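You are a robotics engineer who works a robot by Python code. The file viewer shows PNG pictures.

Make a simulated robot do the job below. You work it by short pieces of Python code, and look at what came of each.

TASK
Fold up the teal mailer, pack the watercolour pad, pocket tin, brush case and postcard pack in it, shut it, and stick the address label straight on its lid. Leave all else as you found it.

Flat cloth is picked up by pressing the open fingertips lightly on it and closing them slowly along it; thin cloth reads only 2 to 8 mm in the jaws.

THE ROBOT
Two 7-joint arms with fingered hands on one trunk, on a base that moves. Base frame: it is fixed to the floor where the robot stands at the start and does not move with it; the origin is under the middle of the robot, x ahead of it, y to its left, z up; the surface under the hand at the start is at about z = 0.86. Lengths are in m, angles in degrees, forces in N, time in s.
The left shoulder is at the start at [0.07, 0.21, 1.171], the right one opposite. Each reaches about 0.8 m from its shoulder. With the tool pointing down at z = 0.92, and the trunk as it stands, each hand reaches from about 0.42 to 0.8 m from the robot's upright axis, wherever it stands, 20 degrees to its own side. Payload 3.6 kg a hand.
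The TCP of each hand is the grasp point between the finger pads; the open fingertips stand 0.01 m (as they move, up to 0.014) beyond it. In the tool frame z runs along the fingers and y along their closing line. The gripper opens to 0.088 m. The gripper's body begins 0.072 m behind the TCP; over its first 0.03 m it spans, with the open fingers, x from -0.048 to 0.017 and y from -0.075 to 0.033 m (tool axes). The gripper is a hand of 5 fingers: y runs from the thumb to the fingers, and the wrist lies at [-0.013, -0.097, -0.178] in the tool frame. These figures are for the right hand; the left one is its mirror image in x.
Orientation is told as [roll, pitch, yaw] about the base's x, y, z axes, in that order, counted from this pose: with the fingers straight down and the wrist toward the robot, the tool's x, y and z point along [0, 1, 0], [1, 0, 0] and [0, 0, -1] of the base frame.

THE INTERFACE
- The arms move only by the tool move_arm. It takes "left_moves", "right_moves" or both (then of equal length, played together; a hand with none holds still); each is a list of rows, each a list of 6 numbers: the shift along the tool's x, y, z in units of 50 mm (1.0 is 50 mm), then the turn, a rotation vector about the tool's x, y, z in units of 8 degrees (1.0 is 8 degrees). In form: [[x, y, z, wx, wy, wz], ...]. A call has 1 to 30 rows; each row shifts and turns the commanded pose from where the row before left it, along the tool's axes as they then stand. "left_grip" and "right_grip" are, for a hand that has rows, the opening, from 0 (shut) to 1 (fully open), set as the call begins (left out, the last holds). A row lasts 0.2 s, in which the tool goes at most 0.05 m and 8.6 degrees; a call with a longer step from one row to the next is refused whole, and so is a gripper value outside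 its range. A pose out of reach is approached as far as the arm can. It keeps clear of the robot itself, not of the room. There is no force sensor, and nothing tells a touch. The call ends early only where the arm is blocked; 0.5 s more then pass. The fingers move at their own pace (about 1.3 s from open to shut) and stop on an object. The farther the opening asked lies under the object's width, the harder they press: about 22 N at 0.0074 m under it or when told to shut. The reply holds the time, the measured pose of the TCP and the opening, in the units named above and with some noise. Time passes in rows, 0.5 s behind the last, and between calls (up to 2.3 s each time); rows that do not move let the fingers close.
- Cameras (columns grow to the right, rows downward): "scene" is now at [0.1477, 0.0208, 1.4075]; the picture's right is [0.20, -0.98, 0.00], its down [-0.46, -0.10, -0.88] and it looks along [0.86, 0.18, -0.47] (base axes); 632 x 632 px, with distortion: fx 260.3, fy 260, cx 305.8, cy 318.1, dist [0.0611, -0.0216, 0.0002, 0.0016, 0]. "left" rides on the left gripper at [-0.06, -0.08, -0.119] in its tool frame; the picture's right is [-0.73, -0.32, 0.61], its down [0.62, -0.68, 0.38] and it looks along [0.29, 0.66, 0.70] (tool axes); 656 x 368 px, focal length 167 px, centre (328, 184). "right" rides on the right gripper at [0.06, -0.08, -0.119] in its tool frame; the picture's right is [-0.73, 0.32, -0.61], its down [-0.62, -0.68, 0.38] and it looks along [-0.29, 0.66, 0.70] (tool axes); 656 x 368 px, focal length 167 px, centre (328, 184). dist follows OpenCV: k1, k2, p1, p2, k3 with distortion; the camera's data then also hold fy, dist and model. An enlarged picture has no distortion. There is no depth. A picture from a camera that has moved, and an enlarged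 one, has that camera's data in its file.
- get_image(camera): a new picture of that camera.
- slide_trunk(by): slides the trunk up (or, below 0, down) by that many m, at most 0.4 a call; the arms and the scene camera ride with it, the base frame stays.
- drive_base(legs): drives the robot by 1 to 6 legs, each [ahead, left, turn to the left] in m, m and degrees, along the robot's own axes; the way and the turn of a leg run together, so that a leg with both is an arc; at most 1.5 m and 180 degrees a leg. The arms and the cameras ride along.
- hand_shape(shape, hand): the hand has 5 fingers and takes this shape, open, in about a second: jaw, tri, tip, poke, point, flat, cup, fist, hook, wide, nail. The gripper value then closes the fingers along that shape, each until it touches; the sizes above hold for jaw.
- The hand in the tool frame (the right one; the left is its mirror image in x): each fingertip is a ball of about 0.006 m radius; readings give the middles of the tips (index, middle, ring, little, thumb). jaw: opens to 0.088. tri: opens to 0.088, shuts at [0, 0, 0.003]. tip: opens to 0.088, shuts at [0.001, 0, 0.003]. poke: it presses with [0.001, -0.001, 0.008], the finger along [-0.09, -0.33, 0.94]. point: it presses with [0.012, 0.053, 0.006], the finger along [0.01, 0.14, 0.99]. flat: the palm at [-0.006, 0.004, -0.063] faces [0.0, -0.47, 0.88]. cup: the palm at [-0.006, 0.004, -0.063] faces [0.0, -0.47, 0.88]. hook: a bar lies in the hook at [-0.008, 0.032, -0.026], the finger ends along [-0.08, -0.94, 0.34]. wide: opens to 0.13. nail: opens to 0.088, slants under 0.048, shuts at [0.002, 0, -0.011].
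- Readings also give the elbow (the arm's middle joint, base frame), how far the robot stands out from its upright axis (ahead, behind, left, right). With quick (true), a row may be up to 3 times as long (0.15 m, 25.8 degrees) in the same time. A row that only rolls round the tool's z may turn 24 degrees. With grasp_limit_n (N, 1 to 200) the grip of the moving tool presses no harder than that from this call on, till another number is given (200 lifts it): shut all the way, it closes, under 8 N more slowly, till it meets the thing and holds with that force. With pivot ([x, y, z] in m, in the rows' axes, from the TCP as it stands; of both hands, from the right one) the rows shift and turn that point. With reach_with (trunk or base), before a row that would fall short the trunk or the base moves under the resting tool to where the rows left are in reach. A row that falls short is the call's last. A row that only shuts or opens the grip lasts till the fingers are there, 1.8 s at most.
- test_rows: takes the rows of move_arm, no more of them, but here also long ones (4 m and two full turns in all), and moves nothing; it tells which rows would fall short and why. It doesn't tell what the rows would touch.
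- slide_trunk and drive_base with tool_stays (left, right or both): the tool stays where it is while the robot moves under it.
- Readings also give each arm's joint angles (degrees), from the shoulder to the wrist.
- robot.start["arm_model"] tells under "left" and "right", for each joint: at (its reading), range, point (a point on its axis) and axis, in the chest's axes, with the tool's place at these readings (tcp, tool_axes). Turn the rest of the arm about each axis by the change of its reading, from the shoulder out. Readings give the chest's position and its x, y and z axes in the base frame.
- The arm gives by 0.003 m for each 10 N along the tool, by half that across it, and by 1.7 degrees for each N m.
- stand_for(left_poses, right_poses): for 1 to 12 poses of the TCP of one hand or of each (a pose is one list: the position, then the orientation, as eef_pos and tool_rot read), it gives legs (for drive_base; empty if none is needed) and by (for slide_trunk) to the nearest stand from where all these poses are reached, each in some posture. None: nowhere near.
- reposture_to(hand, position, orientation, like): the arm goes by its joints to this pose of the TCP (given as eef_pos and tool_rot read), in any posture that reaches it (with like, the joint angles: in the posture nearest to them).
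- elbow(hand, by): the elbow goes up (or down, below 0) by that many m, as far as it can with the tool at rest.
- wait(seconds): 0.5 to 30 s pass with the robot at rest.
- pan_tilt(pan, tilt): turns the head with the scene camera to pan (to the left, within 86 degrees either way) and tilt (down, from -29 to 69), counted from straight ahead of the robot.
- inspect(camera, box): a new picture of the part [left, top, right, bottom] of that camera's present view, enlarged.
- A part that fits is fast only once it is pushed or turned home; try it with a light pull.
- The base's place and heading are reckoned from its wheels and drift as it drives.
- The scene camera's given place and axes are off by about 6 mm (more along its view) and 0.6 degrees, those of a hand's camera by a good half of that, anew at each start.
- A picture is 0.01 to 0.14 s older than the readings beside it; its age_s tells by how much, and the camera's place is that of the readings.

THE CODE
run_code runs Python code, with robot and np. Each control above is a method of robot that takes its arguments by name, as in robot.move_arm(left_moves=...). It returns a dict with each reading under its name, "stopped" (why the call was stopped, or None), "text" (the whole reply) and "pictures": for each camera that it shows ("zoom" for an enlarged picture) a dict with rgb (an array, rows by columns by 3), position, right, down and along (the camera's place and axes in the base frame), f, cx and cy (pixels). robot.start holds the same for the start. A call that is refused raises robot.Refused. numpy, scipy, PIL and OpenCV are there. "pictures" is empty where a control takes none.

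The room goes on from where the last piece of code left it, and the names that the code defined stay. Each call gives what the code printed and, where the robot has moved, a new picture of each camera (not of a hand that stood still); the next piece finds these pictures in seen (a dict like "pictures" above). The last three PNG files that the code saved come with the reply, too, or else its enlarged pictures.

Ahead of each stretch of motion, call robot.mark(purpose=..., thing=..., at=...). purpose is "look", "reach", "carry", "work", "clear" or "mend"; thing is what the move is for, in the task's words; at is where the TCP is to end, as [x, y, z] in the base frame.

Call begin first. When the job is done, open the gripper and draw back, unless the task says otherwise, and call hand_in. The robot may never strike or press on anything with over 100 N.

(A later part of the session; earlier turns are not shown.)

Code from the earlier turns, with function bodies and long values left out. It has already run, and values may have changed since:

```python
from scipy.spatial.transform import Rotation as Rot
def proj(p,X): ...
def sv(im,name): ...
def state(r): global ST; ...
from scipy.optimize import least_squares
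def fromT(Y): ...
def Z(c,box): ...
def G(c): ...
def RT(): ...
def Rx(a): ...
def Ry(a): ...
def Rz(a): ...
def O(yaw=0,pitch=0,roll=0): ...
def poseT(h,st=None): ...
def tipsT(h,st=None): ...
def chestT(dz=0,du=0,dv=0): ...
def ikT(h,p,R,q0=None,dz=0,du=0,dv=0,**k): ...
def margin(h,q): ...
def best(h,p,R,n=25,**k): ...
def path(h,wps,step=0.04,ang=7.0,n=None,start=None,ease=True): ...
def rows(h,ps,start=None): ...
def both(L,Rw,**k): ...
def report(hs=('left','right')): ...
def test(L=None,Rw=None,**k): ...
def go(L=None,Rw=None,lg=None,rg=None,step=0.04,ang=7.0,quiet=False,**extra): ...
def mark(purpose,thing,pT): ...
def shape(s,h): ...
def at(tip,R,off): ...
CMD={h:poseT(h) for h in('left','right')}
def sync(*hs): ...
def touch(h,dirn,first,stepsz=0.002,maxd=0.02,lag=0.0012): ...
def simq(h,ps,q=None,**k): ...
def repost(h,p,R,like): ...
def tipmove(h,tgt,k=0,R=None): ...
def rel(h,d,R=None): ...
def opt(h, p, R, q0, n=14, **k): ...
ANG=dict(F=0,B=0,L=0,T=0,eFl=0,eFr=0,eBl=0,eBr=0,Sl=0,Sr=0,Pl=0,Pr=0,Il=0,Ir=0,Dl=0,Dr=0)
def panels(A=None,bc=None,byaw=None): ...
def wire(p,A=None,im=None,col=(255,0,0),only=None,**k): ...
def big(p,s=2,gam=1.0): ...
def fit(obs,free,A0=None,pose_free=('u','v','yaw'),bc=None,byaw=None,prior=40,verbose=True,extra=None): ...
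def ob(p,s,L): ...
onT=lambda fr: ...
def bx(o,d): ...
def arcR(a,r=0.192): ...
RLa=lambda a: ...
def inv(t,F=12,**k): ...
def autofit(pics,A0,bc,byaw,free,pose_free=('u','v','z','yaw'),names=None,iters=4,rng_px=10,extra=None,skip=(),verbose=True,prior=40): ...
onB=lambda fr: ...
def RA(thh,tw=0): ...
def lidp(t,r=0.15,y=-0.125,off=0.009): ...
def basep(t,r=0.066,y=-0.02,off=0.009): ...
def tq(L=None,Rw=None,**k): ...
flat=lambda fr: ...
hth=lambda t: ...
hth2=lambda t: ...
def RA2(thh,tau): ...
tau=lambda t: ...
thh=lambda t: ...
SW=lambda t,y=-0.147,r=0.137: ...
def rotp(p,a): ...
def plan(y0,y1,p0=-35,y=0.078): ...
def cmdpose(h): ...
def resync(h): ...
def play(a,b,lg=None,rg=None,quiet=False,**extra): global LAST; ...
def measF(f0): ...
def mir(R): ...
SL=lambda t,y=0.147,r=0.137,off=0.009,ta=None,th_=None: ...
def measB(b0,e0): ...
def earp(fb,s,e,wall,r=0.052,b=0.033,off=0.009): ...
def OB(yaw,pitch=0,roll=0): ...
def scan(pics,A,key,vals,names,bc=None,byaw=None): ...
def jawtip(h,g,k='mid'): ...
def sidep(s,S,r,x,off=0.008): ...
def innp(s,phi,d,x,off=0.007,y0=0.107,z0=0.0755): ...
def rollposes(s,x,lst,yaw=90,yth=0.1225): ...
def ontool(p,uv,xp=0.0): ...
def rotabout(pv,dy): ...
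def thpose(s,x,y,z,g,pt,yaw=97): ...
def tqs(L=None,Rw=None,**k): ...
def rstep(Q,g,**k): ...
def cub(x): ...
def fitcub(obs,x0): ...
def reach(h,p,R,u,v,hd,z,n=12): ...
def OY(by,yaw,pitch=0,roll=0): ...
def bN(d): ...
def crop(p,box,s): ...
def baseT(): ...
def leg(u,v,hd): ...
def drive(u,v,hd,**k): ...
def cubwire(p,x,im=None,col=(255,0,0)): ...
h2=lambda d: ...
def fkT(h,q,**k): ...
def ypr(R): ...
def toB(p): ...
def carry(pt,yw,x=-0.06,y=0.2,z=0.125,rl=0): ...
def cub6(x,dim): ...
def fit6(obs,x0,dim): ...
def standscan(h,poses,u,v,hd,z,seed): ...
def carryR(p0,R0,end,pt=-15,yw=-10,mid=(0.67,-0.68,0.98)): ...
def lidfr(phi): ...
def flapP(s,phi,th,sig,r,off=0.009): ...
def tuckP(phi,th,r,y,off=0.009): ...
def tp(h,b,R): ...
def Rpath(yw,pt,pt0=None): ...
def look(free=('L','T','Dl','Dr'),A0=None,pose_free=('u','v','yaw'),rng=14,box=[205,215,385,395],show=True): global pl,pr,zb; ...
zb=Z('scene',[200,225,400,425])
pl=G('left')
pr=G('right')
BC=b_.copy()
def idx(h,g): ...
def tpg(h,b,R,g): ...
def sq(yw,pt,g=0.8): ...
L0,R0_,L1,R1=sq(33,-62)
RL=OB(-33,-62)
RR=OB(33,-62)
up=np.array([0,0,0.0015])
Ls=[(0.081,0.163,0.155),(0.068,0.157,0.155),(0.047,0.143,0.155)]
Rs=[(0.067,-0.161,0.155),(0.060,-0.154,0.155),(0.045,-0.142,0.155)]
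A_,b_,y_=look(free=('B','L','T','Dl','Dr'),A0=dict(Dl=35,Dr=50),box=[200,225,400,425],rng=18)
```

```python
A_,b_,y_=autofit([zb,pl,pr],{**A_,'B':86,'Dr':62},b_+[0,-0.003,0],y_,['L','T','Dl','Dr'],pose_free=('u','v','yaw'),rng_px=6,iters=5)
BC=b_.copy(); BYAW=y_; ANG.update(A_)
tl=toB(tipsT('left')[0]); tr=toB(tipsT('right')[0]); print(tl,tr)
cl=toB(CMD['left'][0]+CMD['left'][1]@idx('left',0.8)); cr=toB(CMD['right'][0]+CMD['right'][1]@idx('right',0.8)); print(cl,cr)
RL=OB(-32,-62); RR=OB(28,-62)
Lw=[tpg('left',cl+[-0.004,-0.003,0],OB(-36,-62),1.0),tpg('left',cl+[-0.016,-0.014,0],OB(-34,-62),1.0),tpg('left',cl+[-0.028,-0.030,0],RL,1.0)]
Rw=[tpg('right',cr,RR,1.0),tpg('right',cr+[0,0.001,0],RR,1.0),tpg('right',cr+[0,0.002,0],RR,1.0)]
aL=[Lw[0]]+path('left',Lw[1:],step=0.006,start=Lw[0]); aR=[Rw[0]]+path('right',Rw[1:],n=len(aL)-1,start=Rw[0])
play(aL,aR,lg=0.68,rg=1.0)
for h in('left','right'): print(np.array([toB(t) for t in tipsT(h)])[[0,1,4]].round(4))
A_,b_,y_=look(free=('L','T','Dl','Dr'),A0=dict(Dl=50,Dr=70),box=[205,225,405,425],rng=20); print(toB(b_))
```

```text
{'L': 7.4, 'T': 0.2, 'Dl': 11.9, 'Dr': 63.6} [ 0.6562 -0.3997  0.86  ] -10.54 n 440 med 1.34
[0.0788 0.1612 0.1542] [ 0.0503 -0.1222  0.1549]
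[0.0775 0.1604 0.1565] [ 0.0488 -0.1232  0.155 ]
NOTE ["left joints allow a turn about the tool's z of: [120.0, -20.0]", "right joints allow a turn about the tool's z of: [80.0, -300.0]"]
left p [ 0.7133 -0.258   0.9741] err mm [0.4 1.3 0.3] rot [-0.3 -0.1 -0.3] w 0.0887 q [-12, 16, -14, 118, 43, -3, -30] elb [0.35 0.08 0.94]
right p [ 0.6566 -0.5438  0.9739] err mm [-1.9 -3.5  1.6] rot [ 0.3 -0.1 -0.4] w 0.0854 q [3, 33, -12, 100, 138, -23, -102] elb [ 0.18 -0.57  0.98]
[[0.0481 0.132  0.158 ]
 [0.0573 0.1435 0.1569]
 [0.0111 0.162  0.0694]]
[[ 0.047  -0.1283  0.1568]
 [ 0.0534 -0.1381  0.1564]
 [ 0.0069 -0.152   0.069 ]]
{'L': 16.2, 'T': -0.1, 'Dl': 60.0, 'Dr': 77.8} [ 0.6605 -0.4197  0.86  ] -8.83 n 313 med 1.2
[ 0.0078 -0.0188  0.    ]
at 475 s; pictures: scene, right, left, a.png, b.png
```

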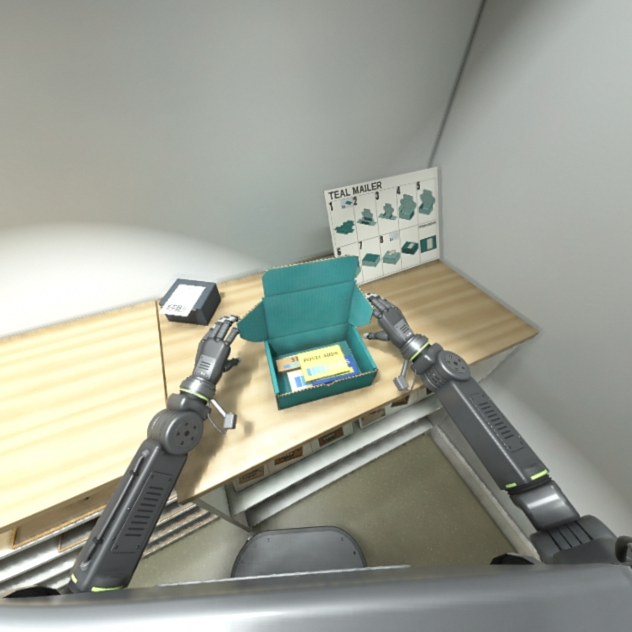

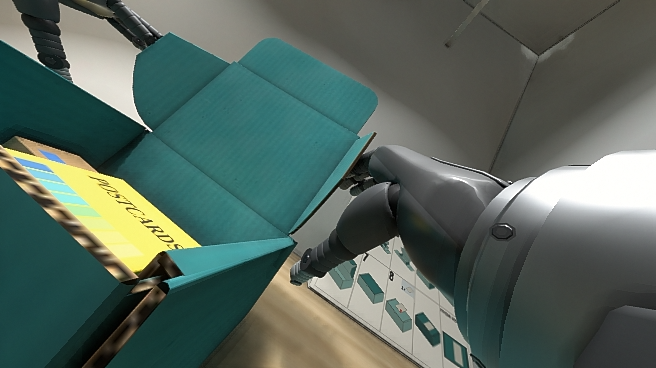

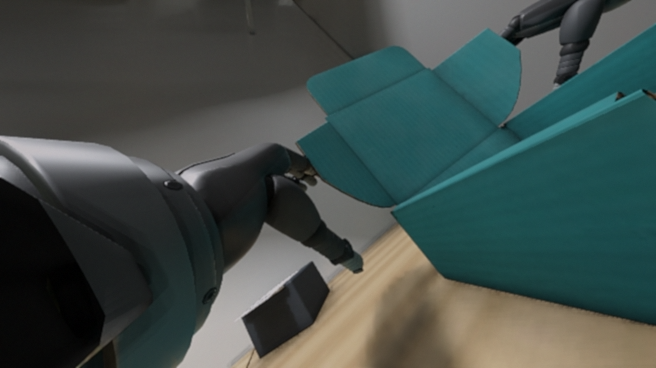

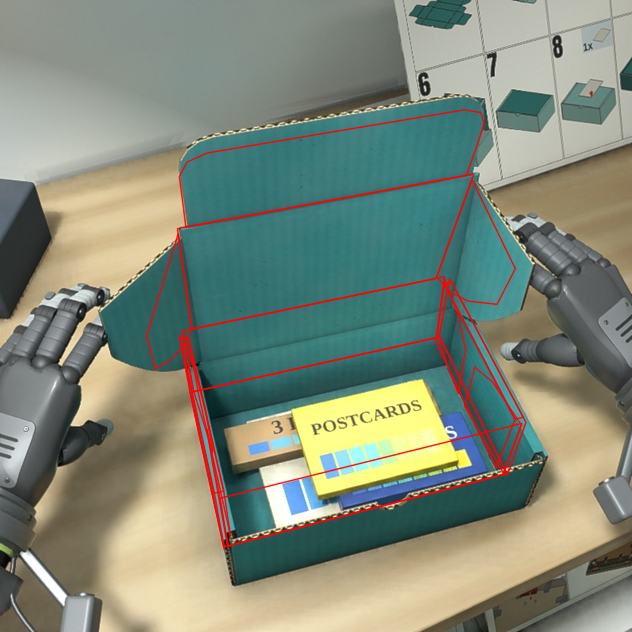

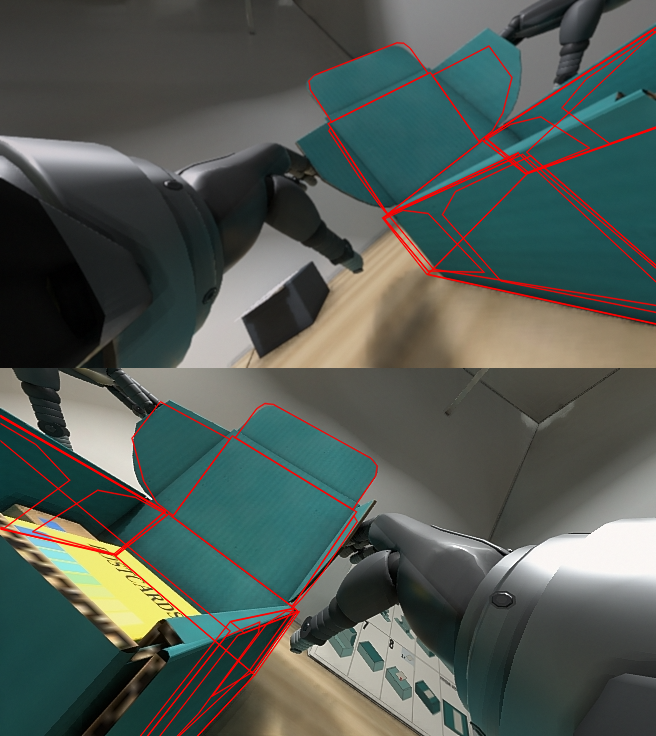

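```python
def keyfit(obs,free,A0,b0,y0):
    def un(x):
        A=dict(A0); A.update(zip(free,x[3:])); return A,np.array([x[0],x[1],0.86]),x[2]
    def f(x):
        P=panels(*un(x))[0]; return np.concatenate([(proj(p,(P[n][i]@RT().T)[None])[0]-np.array(uv,float)) for p,d in obs for (n,i),uv in d.items()])
    s=least_squares(f,np.r_[b0[:2],y0,[A0[k] for k in free]],x_scale=[.01,.01,5]+[5]*len(free)); A,b,y=un(s.x); print('key',{k:round(A[k],1) for k in free},b.round(4),round(y,1),'rms px',np.sqrt(np.mean(s.fun**2)).round(1)); return A,b,y
P=panels()[0]
for n in('F','L','T','Dl','Dr'): print(n,np.array([toB(q) for q in P[n]]).round(3).tolist())
A_,b_,y_=keyfit([(zb,{('F',1):(232,539),('F',2):(543,457),('F',0):(237,583),('F',3):(524,504),('L',2):(178,228),('L',1):(477,178),('Dl',4):(100,310),('Dr',4):(534,255)})],['L','Dl','Dr'],ANG,BC,BYAW)
A_,b_,y_=autofit([zb,pl,pr],A_,b_,y_,['L','T','Dl','Dr'],pose_free=('u','v','yaw'),rng_px=7,iters=5)
sv(wire(zb,A_,bc=b_,byaw=y_),'a.png'); sv(np.vstack([wire(pl,A_,bc=b_,byaw=y_),wire(pr,A_,bc=b_,byaw=y_)]),'b.png')
for h in('left','right'): print(np.array([Rz(-y_)@(t-b_) for t in tipsT(h)])[[0,1,4]].round(4),ST[h+'_fingertips'])
```

```text
F [[-0.072, 0.11, 0.0], [-0.073, 0.11, 0.075], [-0.073, -0.11, 0.075], [-0.072, -0.11, 0.0]]
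L [[0.077, -0.103, 0.075], [0.069, -0.103, 0.214], [0.069, 0.103, 0.214], [0.077, 0.103, 0.075]]
T [[0.069, -0.098, 0.214], [0.066, -0.097, 0.265], [0.065, -0.092, 0.277], [0.065, -0.08, 0.282], [0.065, 0.08, 0.282], [0.065, 0.092, 0.277], [0.066, 0.097, 0.265], [0.069, 0.097, 0.214]]
Dl [[0.077, 0.103, 0.077], [0.073, 0.123, 0.083], [0.068, 0.142, 0.099], [0.06, 0.167, 0.134], [0.057, 0.167, 0.184], [0.069, 0.103, 0.208]]
Dr [[0.077, -0.103, 0.077], [0.059, -0.112, 0.082], [0.04, -0.121, 0.098], [0.016, -0.132, 0.131], [0.013, -0.132, 0.181], [0.069, -0.103, 0.208]]
key {'L': np.float64(5.2), 'Dl': np.float64(26.1), 'Dr': np.float64(70.8)} [ 0.6306 -0.4165  0.86  ] -8.4 rms px 2.0
{'L': 5.9, 'T': 1.9, 'Dl': 27.7, 'Dr': 76.9} [ 0.6309 -0.4152  0.86  ] -8.77 n 454 med 1.29
[[0.0749 0.1497 0.158 ]
 [0.0844 0.1608 0.1569]
 [0.0388 0.1807 0.0694]] [[-0.0056, 0.0503, 0.0015], [0.009, 0.0502, 0.0034], [0.023, 0.0497, 0.0002], [0.0363, 0.0463, -0.0143], [0.0002, -0.0501, 0.0008]]
[[ 0.0657 -0.1105  0.1568]
 [ 0.0718 -0.1205  0.1564]
 [ 0.0248 -0.1329  0.069 ]] [[0.0026, 0.0492, 0.0013], [-0.009, 0.0494, 0.0025], [-0.0233, 0.0499, -0.0002], [-0.0359, 0.0482, -0.0158], [-0.0002, -0.0502, 0.0011]]
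at 475 s; pictures: a.png, b.png
```

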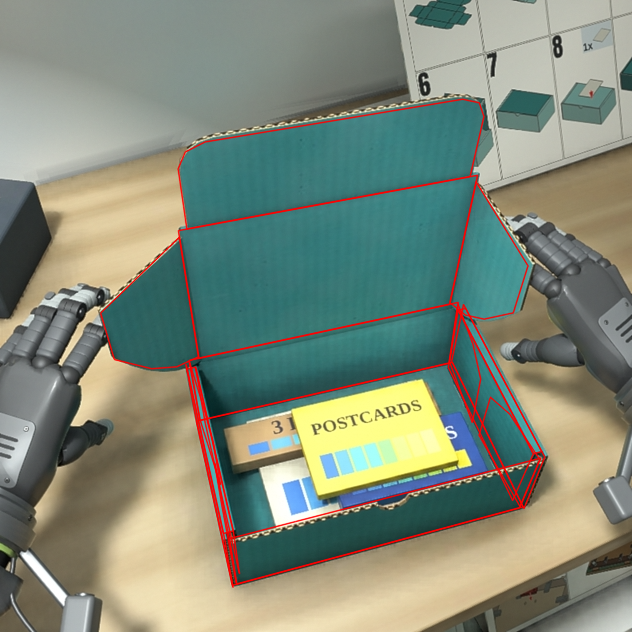

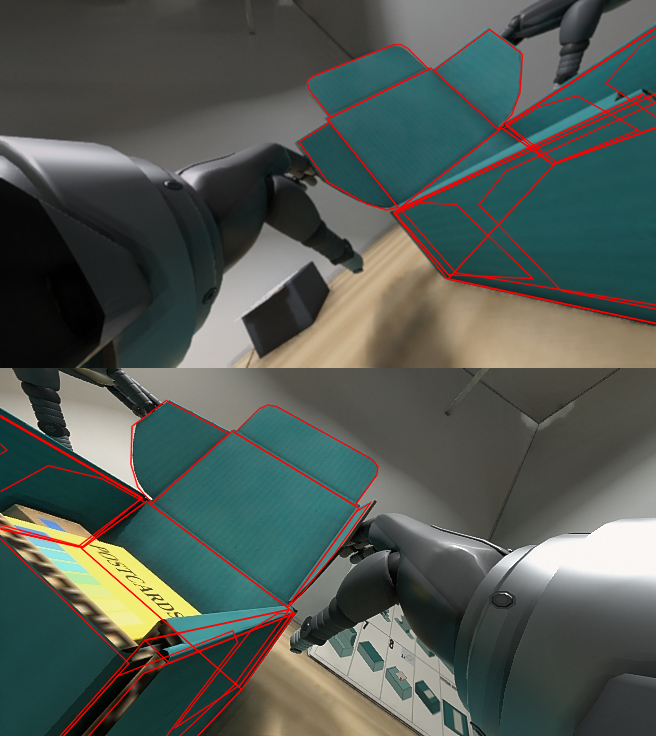

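```python
BC=np.array([0.6308,-0.4158,0.86]); BYAW=-8.6; ANG.update(A_); ANG['Dr']=73
print(ypr(CMD['left'][1])-[BYAW,0,0],ypr(CMD['right'][1])-[BYAW,0,0])
g=1.0
Lw=[tpg('left',[0.087,0.160,0.156],OB(-28,-62),g),tpg('left',[0.091,0.174,0.155],OB(-18,-62),g),tpg('left',[0.080,0.176,0.154],OB(-15,-62),g)]
Rw=[tpg('right',[0.075,-0.135,0.156],OB(22,-62),g),tpg('right',[0.080,-0.162,0.155],OB(17,-62),g),tpg('right',[0.054,-0.167,0.154],OB(15,-62),g)]
def sqz(dx):
    L=[tpg('left',[0.036+dx,0.108,0.153],OB(-15,-62),g)]+[tpg('left',flapP(1,a,95,0.082,0.042,0.008)+[dx,0,0],OB(-15,p_),g) for a,p_ in((25,-55),(47,-45))]
    R=[tpg('right',[0.036+dx,-0.108,0.153],OB(15,-62),g)]+[tpg('right',flapP(-1,a,95,0.082,0.042,0.008)+[dx,0,0],OB(15,p_),g) for a,p_ in((25,-55),(47,-45))]
    return L,R
L2,R2=sqz(0.03)
if tq(L=Lw+L2,Rw=Rw+R2):
    mark('mend','teal mailer',Lw[-1][0])
    aL=[];aR=[];sL=CMD['left'];sR=CMD['right']
    for wl,wr in zip(Lw,Rw):
        aL+=path('left',[wl],n=2,start=sL,ease=False); aR+=path('right',[wr],n=2,start=sR,ease=False); sL,sR=wl,wr
    play(aL,aR)
    A_,b_,y_=look(free=('L','T','Dl','Dr'),A0=dict(Dl=14,Dr=45),box=[205,225,405,425],rng=14); print(toB(b_))
    for h in('left','right'): print(np.array([Rz(-y_)@(t-b_) for t in tipsT(h)])[[0,1,4]].round(4))
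```

```text
[-34.4 -62.   -0. ] [ 25.6 -62.    0. ]
  T 8 every row is in reach
NOTE ["left joints allow a turn about the tool's z of: [240.0, 0.0]", "right joints allow a turn about the tool's z of: [90.0, -300.0]"]
left p [ 0.7157 -0.2376  0.9696] err mm [ 1.4  1.1 -1.7] rot [0.1 0.2 0.2] w 0.0889 q [-20, -10, -6, 120, 28, -3, -39] elb [ 0.27 -0.03  0.94]
right p [ 0.6325 -0.5953  0.9724] err mm [-1.3  1.6  1.1] rot [ 0.3 -0.2  0.3] w 0.0856 q [-4, 33, -4, 102, 140, -19, -105] elb [ 0.15 -0.56  0.97]
{'L': 6.5, 'T': -2.2, 'Dl': 9.6, 'Dr': 40.2} [ 0.6291 -0.4155  0.86  ] -8.7 n 350 med 0.88
[-0.0018  0.      0.    ]
[[0.0816 0.1771 0.1532]
 [0.0868 0.1908 0.1522]
 [0.0366 0.195  0.0651]]
[[ 0.0535 -0.1656  0.1554]
 [ 0.0574 -0.1793  0.1549]
 [ 0.009  -0.1832  0.0675]]
at 477 s; pictures: scene, right, left, a.png, b.png
```

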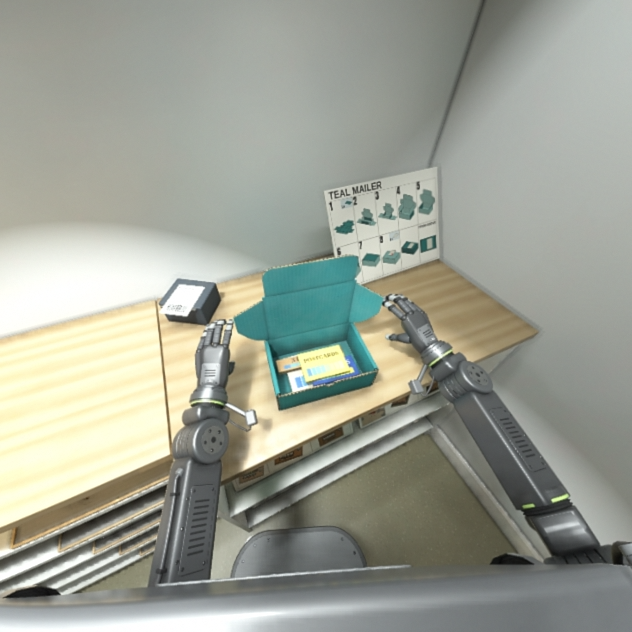

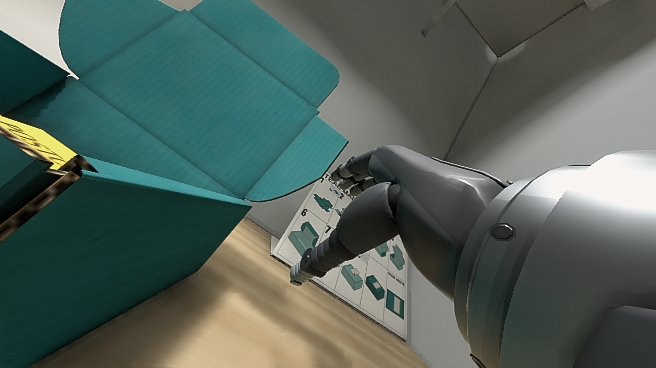

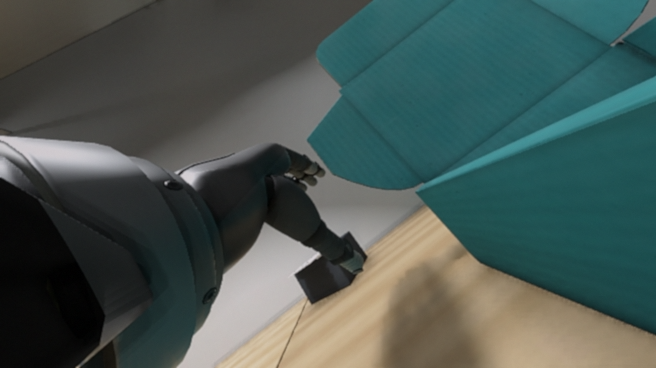

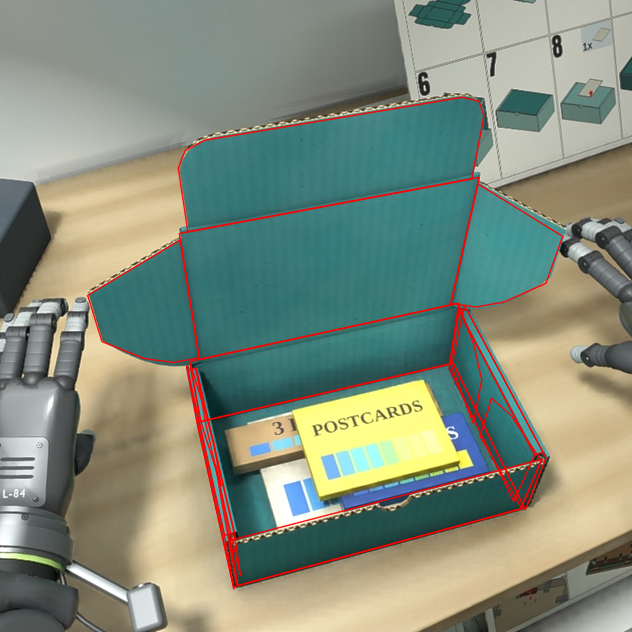

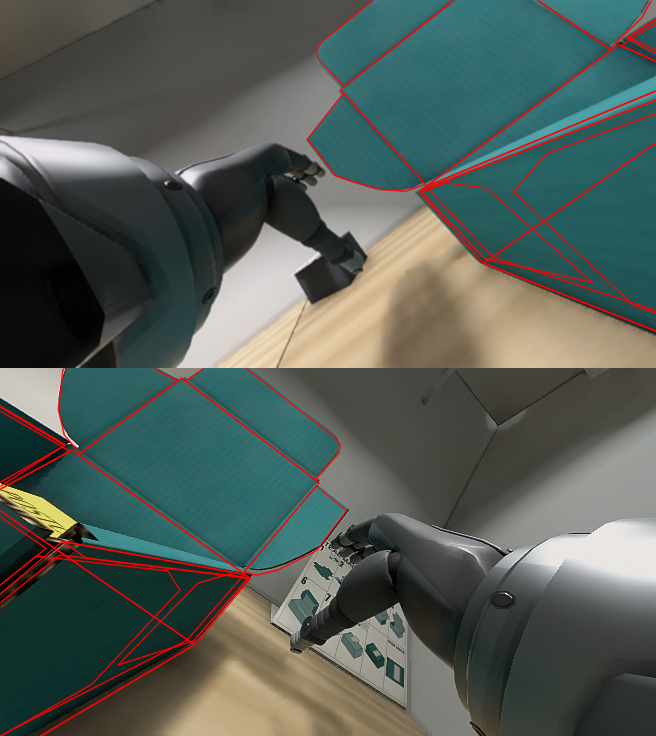

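```python
BC=np.array([0.6295,-0.4156,0.86]); ANG.update(A_)
eL=np.array([-0.001,-0.001,0.0015]); eR=np.array([0.001,-0.001,-0.001])
Lw=[tpg('left',np.array(p)+eL,OB(-13,-62),g) for p in[(0.081,0.171,0.154),(0.079,0.170,0.154),(0.076,0.169,0.154),(0.072,0.168,0.154)]]
Rw=[tpg('right',np.array(p)+eR,OB(y,-62),g) for p,y in[((0.053,-0.156,0.154),13),((0.044,-0.139,0.154),13),((0.039,-0.120,0.154),14),((0.038,-0.105,0.154),15)]]
def chain(h,ws,n):
    out=[]; s=CMD[h]
    for w,k in zip(ws,n if hasattr(n,'__len__') else [n]*len(ws)): out+=path(h,[w],n=k,start=s,ease=False); s=w[:2]
    return out
def tl_(aL,aR):
    kw={}
    if aL: kw['left_moves']=rows('left',aL)
    if aR: kw['right_moves']=rows('right',aR)
    r=robot.test_rows(**kw); ok='every row' in r['text']
    if not ok: print(r['text'][:400])
    return ok
aL=chain('left',Lw,2); aR=chain('right',Rw,2)
if tl_(aL,aR):
    mark('work','teal mailer',Rw[-1][0])
    play(aL,aR)
    A_,b_,y_=look(free=('L','T','Dl','Dr'),A0=dict(Dl=20,Dr=92),box=[205,225,405,425],rng=14); print(toB(b_))
    for h in('left','right'): print(np.array([Rz(-y_)@(t-b_) for t in tipsT(h)])[[0,1,4]].round(4))
```

```text
NOTE ["left joints allow a turn about the tool's z of: [240.0, -40.0]", "right joints allow a turn about the tool's z of: [100.0, -250.0]"]
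left p [ 0.7023 -0.2453  0.9726] err mm [ 0.1  1.5 -0.2] rot [-0.1  0.2 -0.2] w 0.0852 q [-14, 12, -24, 121, -80, -28, 80] elb [0.33 0.06 0.94]
right p [ 0.6258 -0.5335  0.9707] err mm [-1.   0.6  0.4] rot [ 0.1 -0.3 -0. ] w 0.0855 q [-9, 29, -8, 111, 135, -11, -106] elb [ 0.14 -0.53  0.97]
{'L': 6.0, 'T': -0.8, 'Dl': 18.4, 'Dr': 96.1} [ 0.6293 -0.4154  0.86  ] -8.53 n 349 med 0.74
[-0.0002  0.0002  0.    ]
[[0.0693 0.1687 0.1518]
 [0.0751 0.1818 0.1552]
 [0.0246 0.1844 0.0681]]
[[ 0.0354 -0.1079  0.1491]
 [ 0.0407 -0.1196  0.1533]
 [-0.0075 -0.1233  0.0657]]
at 481 s; pictures: scene, right, left, a.png, b.png
```

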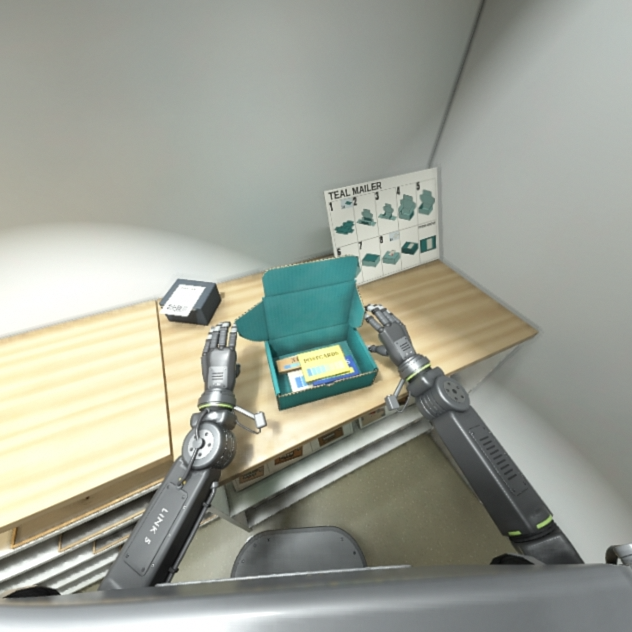

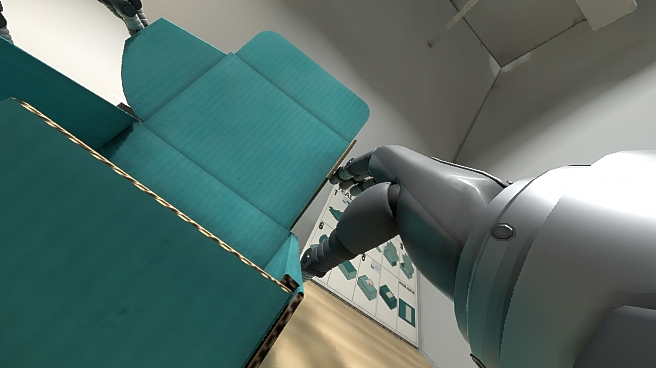

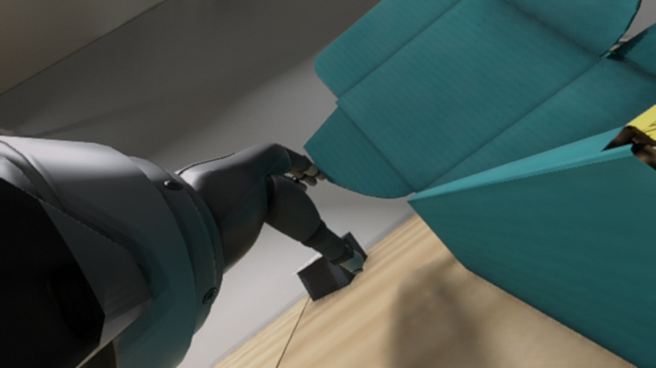

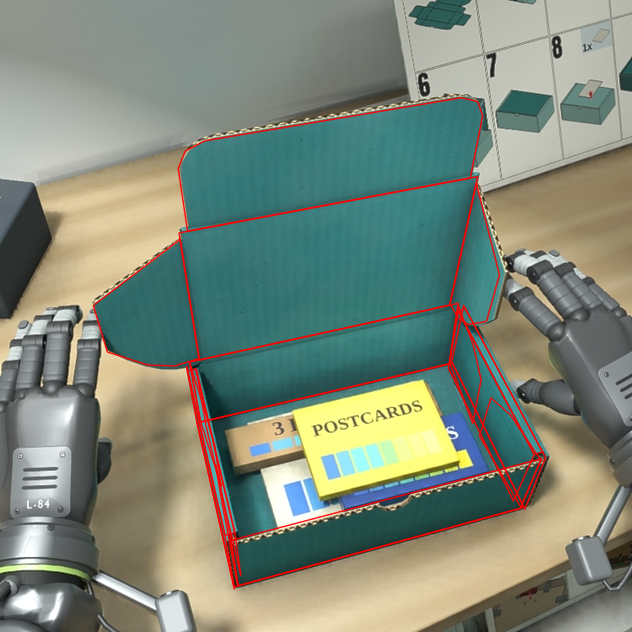

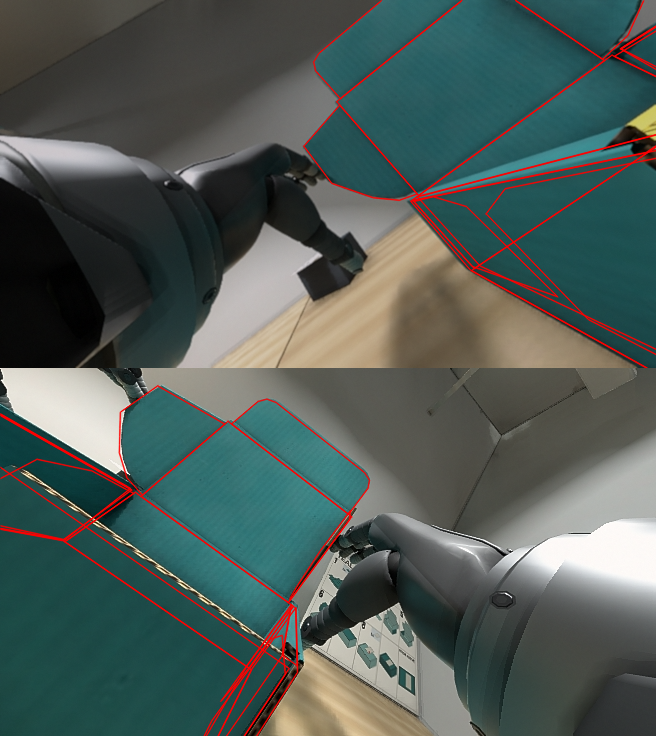

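```python
cr=toB(CMD['right'][0]+CMD['right'][1]@idx('right',1)); 
eL=np.array([0.002,-0.001,0.001])
pts=[((0.055,0.159,0.154),13,0.0),((0.040,0.143,0.154),13,0.006),((0.031,0.1235,0.154),14,0.016),((0.031,0.1055,0.154),15,0.028)]
Lw=[tpg('left',np.array(p)+eL+[0,s,0],OB(-y,-62),g) for p,y,s in pts]
Rw=[tpg('right',cr+[0,s,0],OB(15,-62),g) for p,y,s in pts]
aL=chain('left',Lw,[3,3,2,2]); aR=chain('right',Rw,[3,3,2,2])
if tl_(aL,aR):
    mark('work','teal mailer',Lw[-1][0])
    play(aL,aR); BC=bx(BC,[0,0.028,0])
    A_,b_,y_=look(free=('L','T','Dl','Dr'),A0=dict(Dl=92,Dr=95),box=[195,225,395,425],rng=14); print(toB(b_))
    for h in('left','right'): print(np.array([Rz(-y_)@(t-b_) for t in tipsT(h)])[[0,1,4]].round(4))
```

```text
NOTE ["left joints allow a turn about the tool's z of: [250.0, -40.0]", "right joints allow a turn about the tool's z of: [90.0, -250.0]"]
left p [ 0.6603 -0.2741  0.9716] err mm [ 0.3  0.4 -0.7] rot [-0.1  0.2  0. ] w 0.0854 q [-16, 13, -33, 122, -86, -33, 82] elb [0.32 0.06 0.94]
right p [ 0.6301 -0.5064  0.9701] err mm [-0.9 -0.  -0.2] rot [-0.1 -0.1 -0.1] w 0.0879 q [-8, 28, -12, 113, 132, -7, -106] elb [ 0.14 -0.52  0.96]
{'L': 2.5, 'T': 5.2, 'Dl': 91.2, 'Dr': 99.8} [ 0.6353 -0.3917  0.86  ] -9.13 n 423 med 0.98
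[ 0.0022 -0.0035  0.    ]
[[ 0.0285  0.1101  0.1486]
 [ 0.0341  0.1223  0.1543]
 [-0.0162  0.1258  0.067 ]]
[[ 0.0369 -0.1029  0.1565]
 [ 0.0399 -0.116   0.1526]
 [-0.0085 -0.1204  0.0652]]
at 483 s; pictures: scene, right, left, a.png, b.png
```

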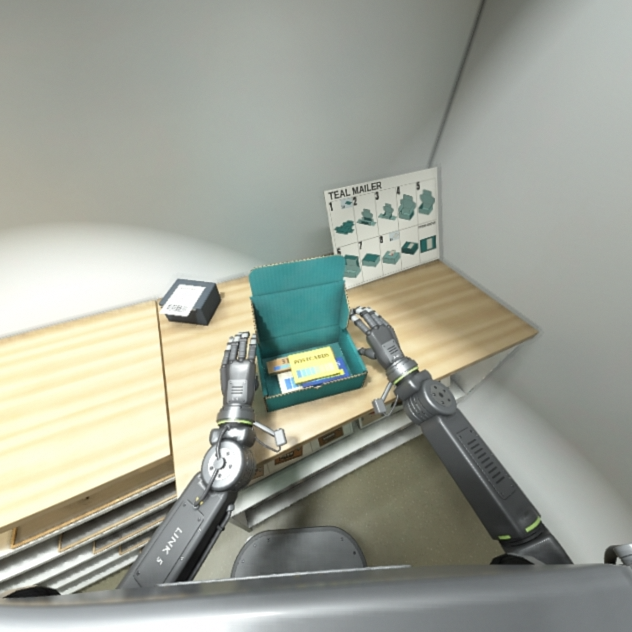

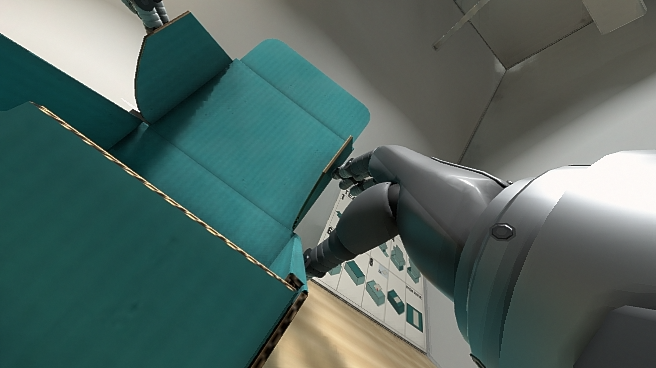

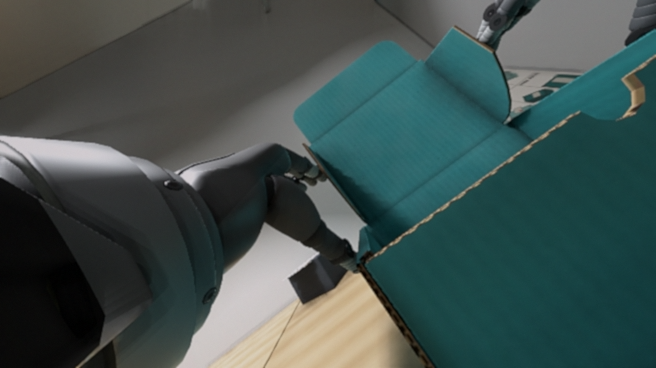

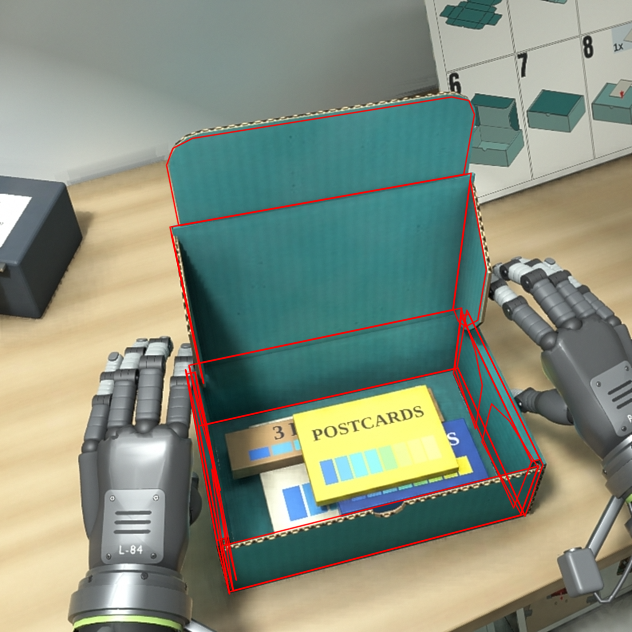

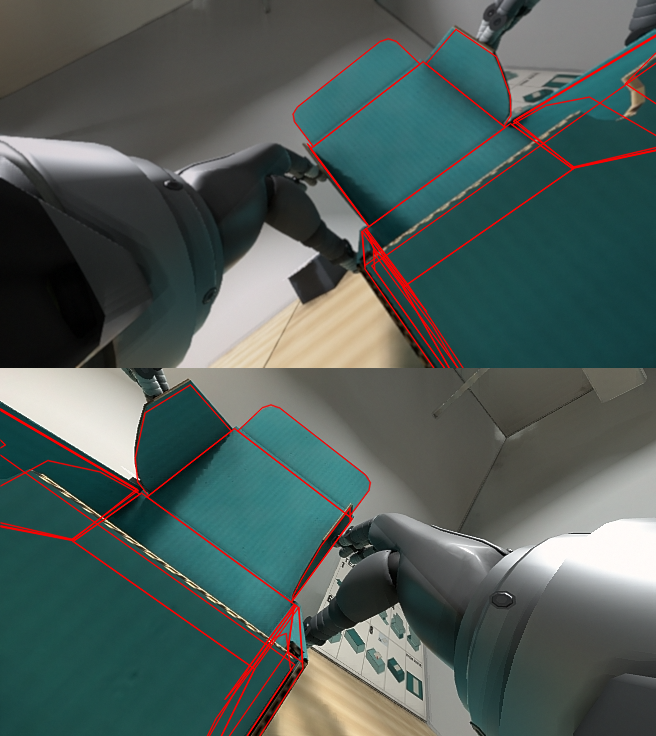

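```python
BC=b_.copy(); BYAW=y_; ANG.update(A_); ANG['T']=2
def relB(h): p,R=CMD[h]; return toB(p),Rz(-BYAW)@R
(pl_,Rl_),(pr_,Rr_)=relB('left'),relB('right'); pl_=pl_+[0,-0.004,0]
b1=np.array([0.695,-0.388,0.86]); y1=-16.5
aL=[];aR=[]
for t in (0,0.08,0.24,0.42,0.6,0.78,0.93,1.0):
    b=BC+(b1-BC)*t; y=BYAW+(y1-BYAW)*t
    aL.append((b+Rz(y)@pl_,Rz(y)@Rl_)); aR.append((b+Rz(y)@pr_,Rz(y)@Rr_))
if tl_(aL,aR):
    mark('carry','teal mailer',aL[-1][0])
    play(aL,aR); BC=b1.copy(); BYAW=y1
    A_,b_,y_=look(free=('B','L','T','Dl','Dr'),A0=dict(Dl=95,Dr=98,L=-2),box=[205,215,395,405],rng=14); print(toB(b_))
    for h in('left','right'): print(np.array([Rz(-y_)@(t-b_) for t in tipsT(h)])[[0,1,4]].round(4))
```

```text
NOTE ["left joints allow a turn about the tool's z of: [130.0, -50.0]", "right joints allow a turn about the tool's z of: [50.0, -250.0]"]
left p [ 0.7332 -0.2792  0.9703] err mm [-0.2 -0.4 -2. ] rot [-0.1 -0.1 -0.2] w 0.08 q [-4, 18, -27, 114, -72, -22, 82] elb [0.38 0.07 0.94]
right p [ 0.6752 -0.5018  0.97  ] err mm [-0.8 -0.5 -0.3] rot [-0.1  0.3  0. ] w 0.0793 q [-1, 22, -18, 109, 128, 3, -107] elb [ 0.18 -0.51  0.95]
{'B': 87.2, 'L': 1.6, 'T': -0.1, 'Dl': 97.4, 'Dr': 99.7} [ 0.6915 -0.3884  0.86  ] -16.03 n 415 med 0.96
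[-0.0032 -0.0014  0.    ]
[[ 0.0309  0.1058  0.1465]
 [ 0.0378  0.1183  0.1531]
 [-0.0125  0.122   0.065 ]]
[[ 0.0358 -0.1024  0.1418]
 [ 0.0427 -0.1153  0.1523]
 [-0.0062 -0.118   0.0684]]
at 486 s; pictures: scene, right, left, a.png, b.png
```

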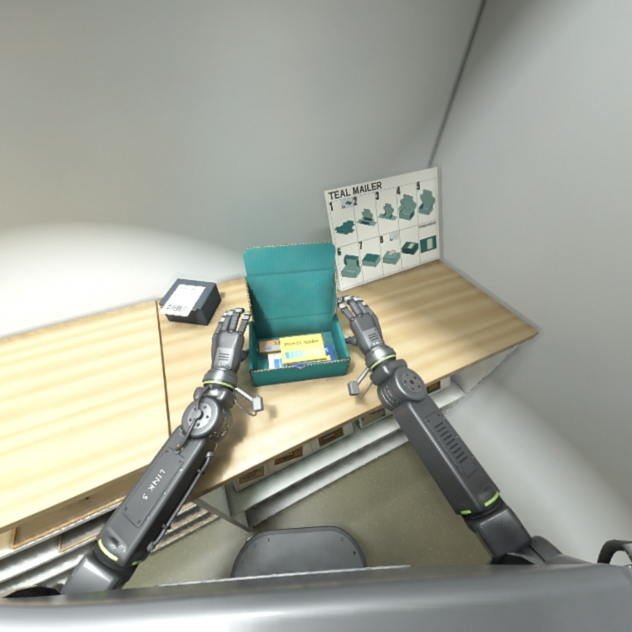

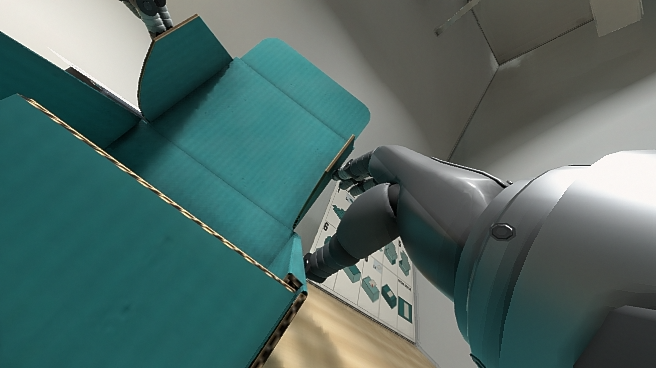

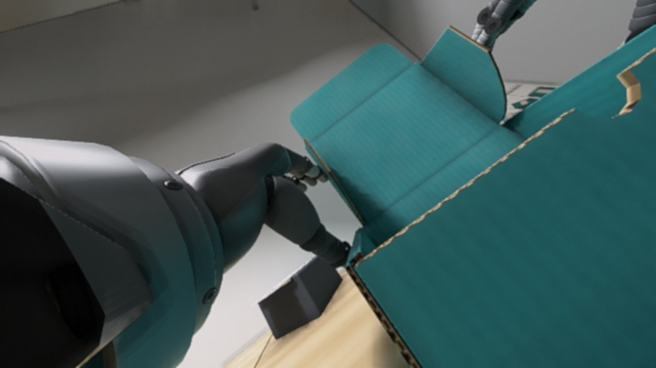

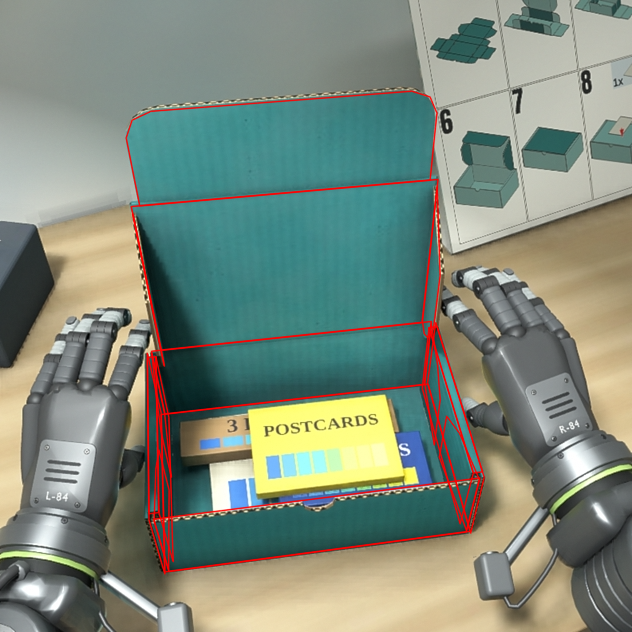

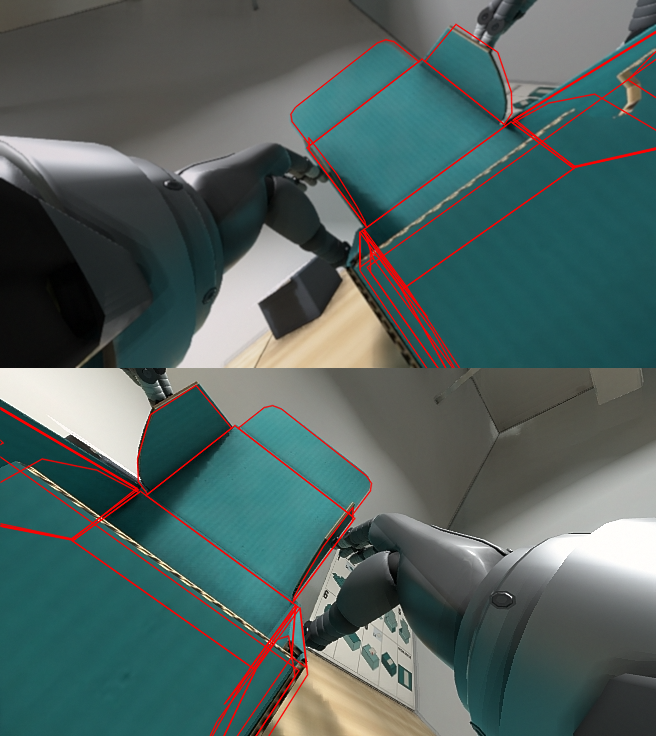

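```python
BC=b_.copy(); BYAW=y_; ANG.update(A_)
H,_,_=lidfr(0); phi0=ANG['B']+ANG['L']-90
def arcposes(h,s,phis,pitches):
    tip=tipsT(h)[0]; p,R=CMD[h]; off=R.T@(tip-p); t0=toB(tip); yw=ypr(R)[0]; out=[]
    for a,pt in zip(phis,pitches):
        t=H+Ry(-(a-phi0))@(t0-H); Rn=R@Rot.from_rotvec([np.radians(-(pt+62))*0,0,0]).as_matrix(); Rn=Rz(yw)@Ry(pt+62)@Rz(-yw)@R
        out.append((bx(BC,t)-Rn@off,Rn))
    print(h,t0.round(4),t.round(4),ypr(Rn)); return out
phis=np.array([2,7,13,19,25,31,37,42,46,48.]); pits=-62+12*(phis/48)
aL=arcposes('left',1,phis,pits); aR=arcposes('right',-1,phis,pits)
if tl_(aL,aR):
    mark('work','teal mailer',aL[-1][0])
    play(aL,aR)
    A_,b_,y_=look(free=('B','L','T','Dl','Dr'),A0=dict(Dl=95,Dr=96,L=44),box=[205,225,395,415],rng=16); print(toB(b_))
    for h in('left','right'): print(np.array([Rz(-y_)@(t-b_) for t in tipsT(h)])[[0,1,4]].round(4))
```

```text
left [0.0309 0.1058 0.1465] [-0.0078  0.1058  0.0878] [-31. -50.   0.]
right [ 0.0358 -0.1024  0.1418] [-0.001  -0.1024  0.0884] [ -1. -50.   0.]
NOTE ["left joints allow a turn about the tool's z of: [130.0, -50.0]", "right joints allow a turn about the tool's z of: [70.0, -250.0]"]
left p [ 0.6921 -0.2643  0.9181] err mm [ 1.6  0.4 -1. ] rot [-0.2  0.2 -0. ] w 0.0886 q [-8, 24, -33, 119, -56, -32, 70] elb [0.38 0.11 0.95]
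right p [ 0.6335 -0.4907  0.9232] err mm [-1.   0.3  1.1] rot [ 0.1  0.2 -0.1] w 0.0871 q [-4, 35, -28, 115, 139, 17, -110] elb [ 0.15 -0.56  0.97]
{'B': 85.1, 'L': 43.6, 'T': 34.7, 'Dl': 91.8, 'Dr': 84.4} [ 0.6911 -0.3857  0.86  ] -16.04 n 326 med 0.73
[-0.0012  0.0025  0.    ]
[[-0.001   0.1041  0.0949]
 [ 0.0035  0.1168  0.0943]
 [-0.0646  0.1239  0.0182]]
[[ 0.0041 -0.1034  0.097 ]
 [ 0.0087 -0.1168  0.0993]
 [-0.0573 -0.1252  0.0247]]
at 491 s; pictures: scene, right, left, a.png, b.png
```

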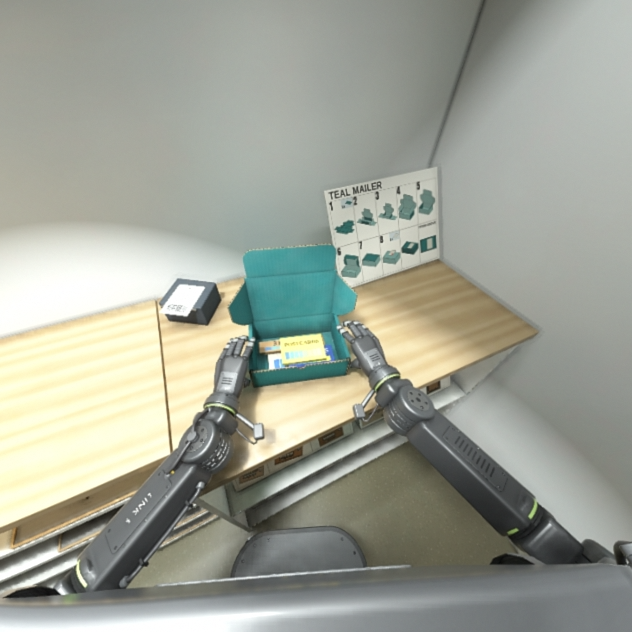

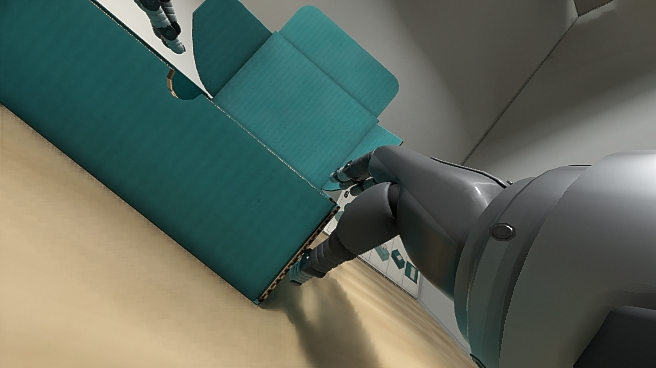

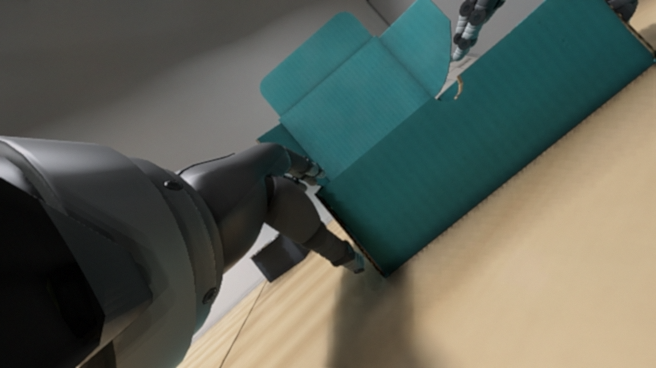

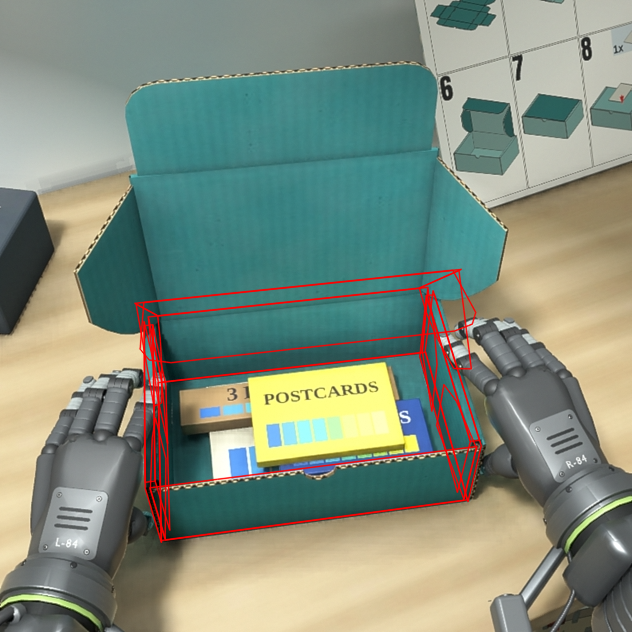

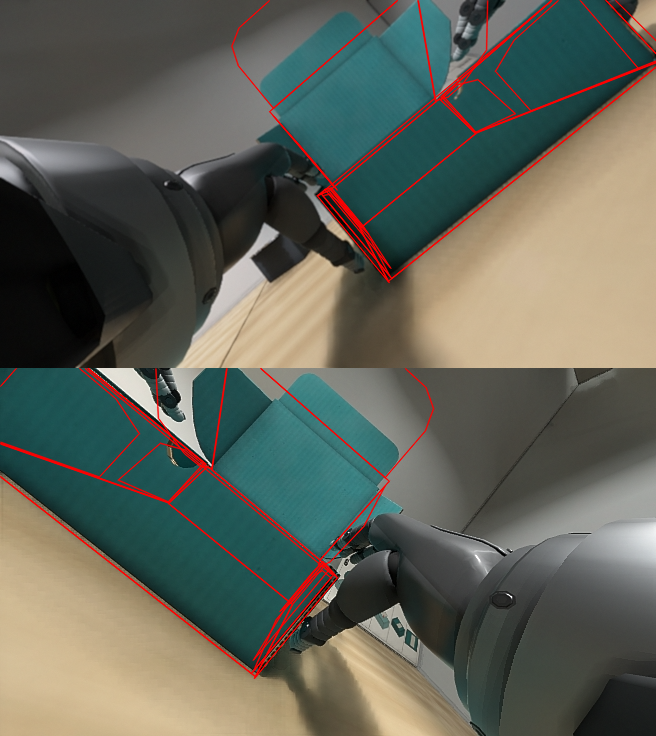

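```python
A_,b_,y_=look(free=('B','L','T','Dl','Dr'),A0=dict(Dl=55,Dr=58,L=2,T=0,B=86),box=[205,225,395,415],rng=14); print(toB(b_))
A2,b2,y2=autofit([zb],A_,b_,y_,['L','T','Dl','Dr'],pose_free=('u','v','yaw'),rng_px=6,iters=5)
```

```text
{'B': 88.0, 'L': 2.0, 'T': 1.4, 'Dl': 57.6, 'Dr': 64.8} [ 0.691  -0.3861  0.86  ] -16.16 n 448 med 0.78
[-0.0011  0.0022  0.    ]
{'L': 2.5, 'T': -0.7, 'Dl': 55.6, 'Dr': 57.3} [ 0.6904 -0.3875  0.86  ] -15.99 n 215 med 0.48
at 491 s; pictures: a.png, b.png
```

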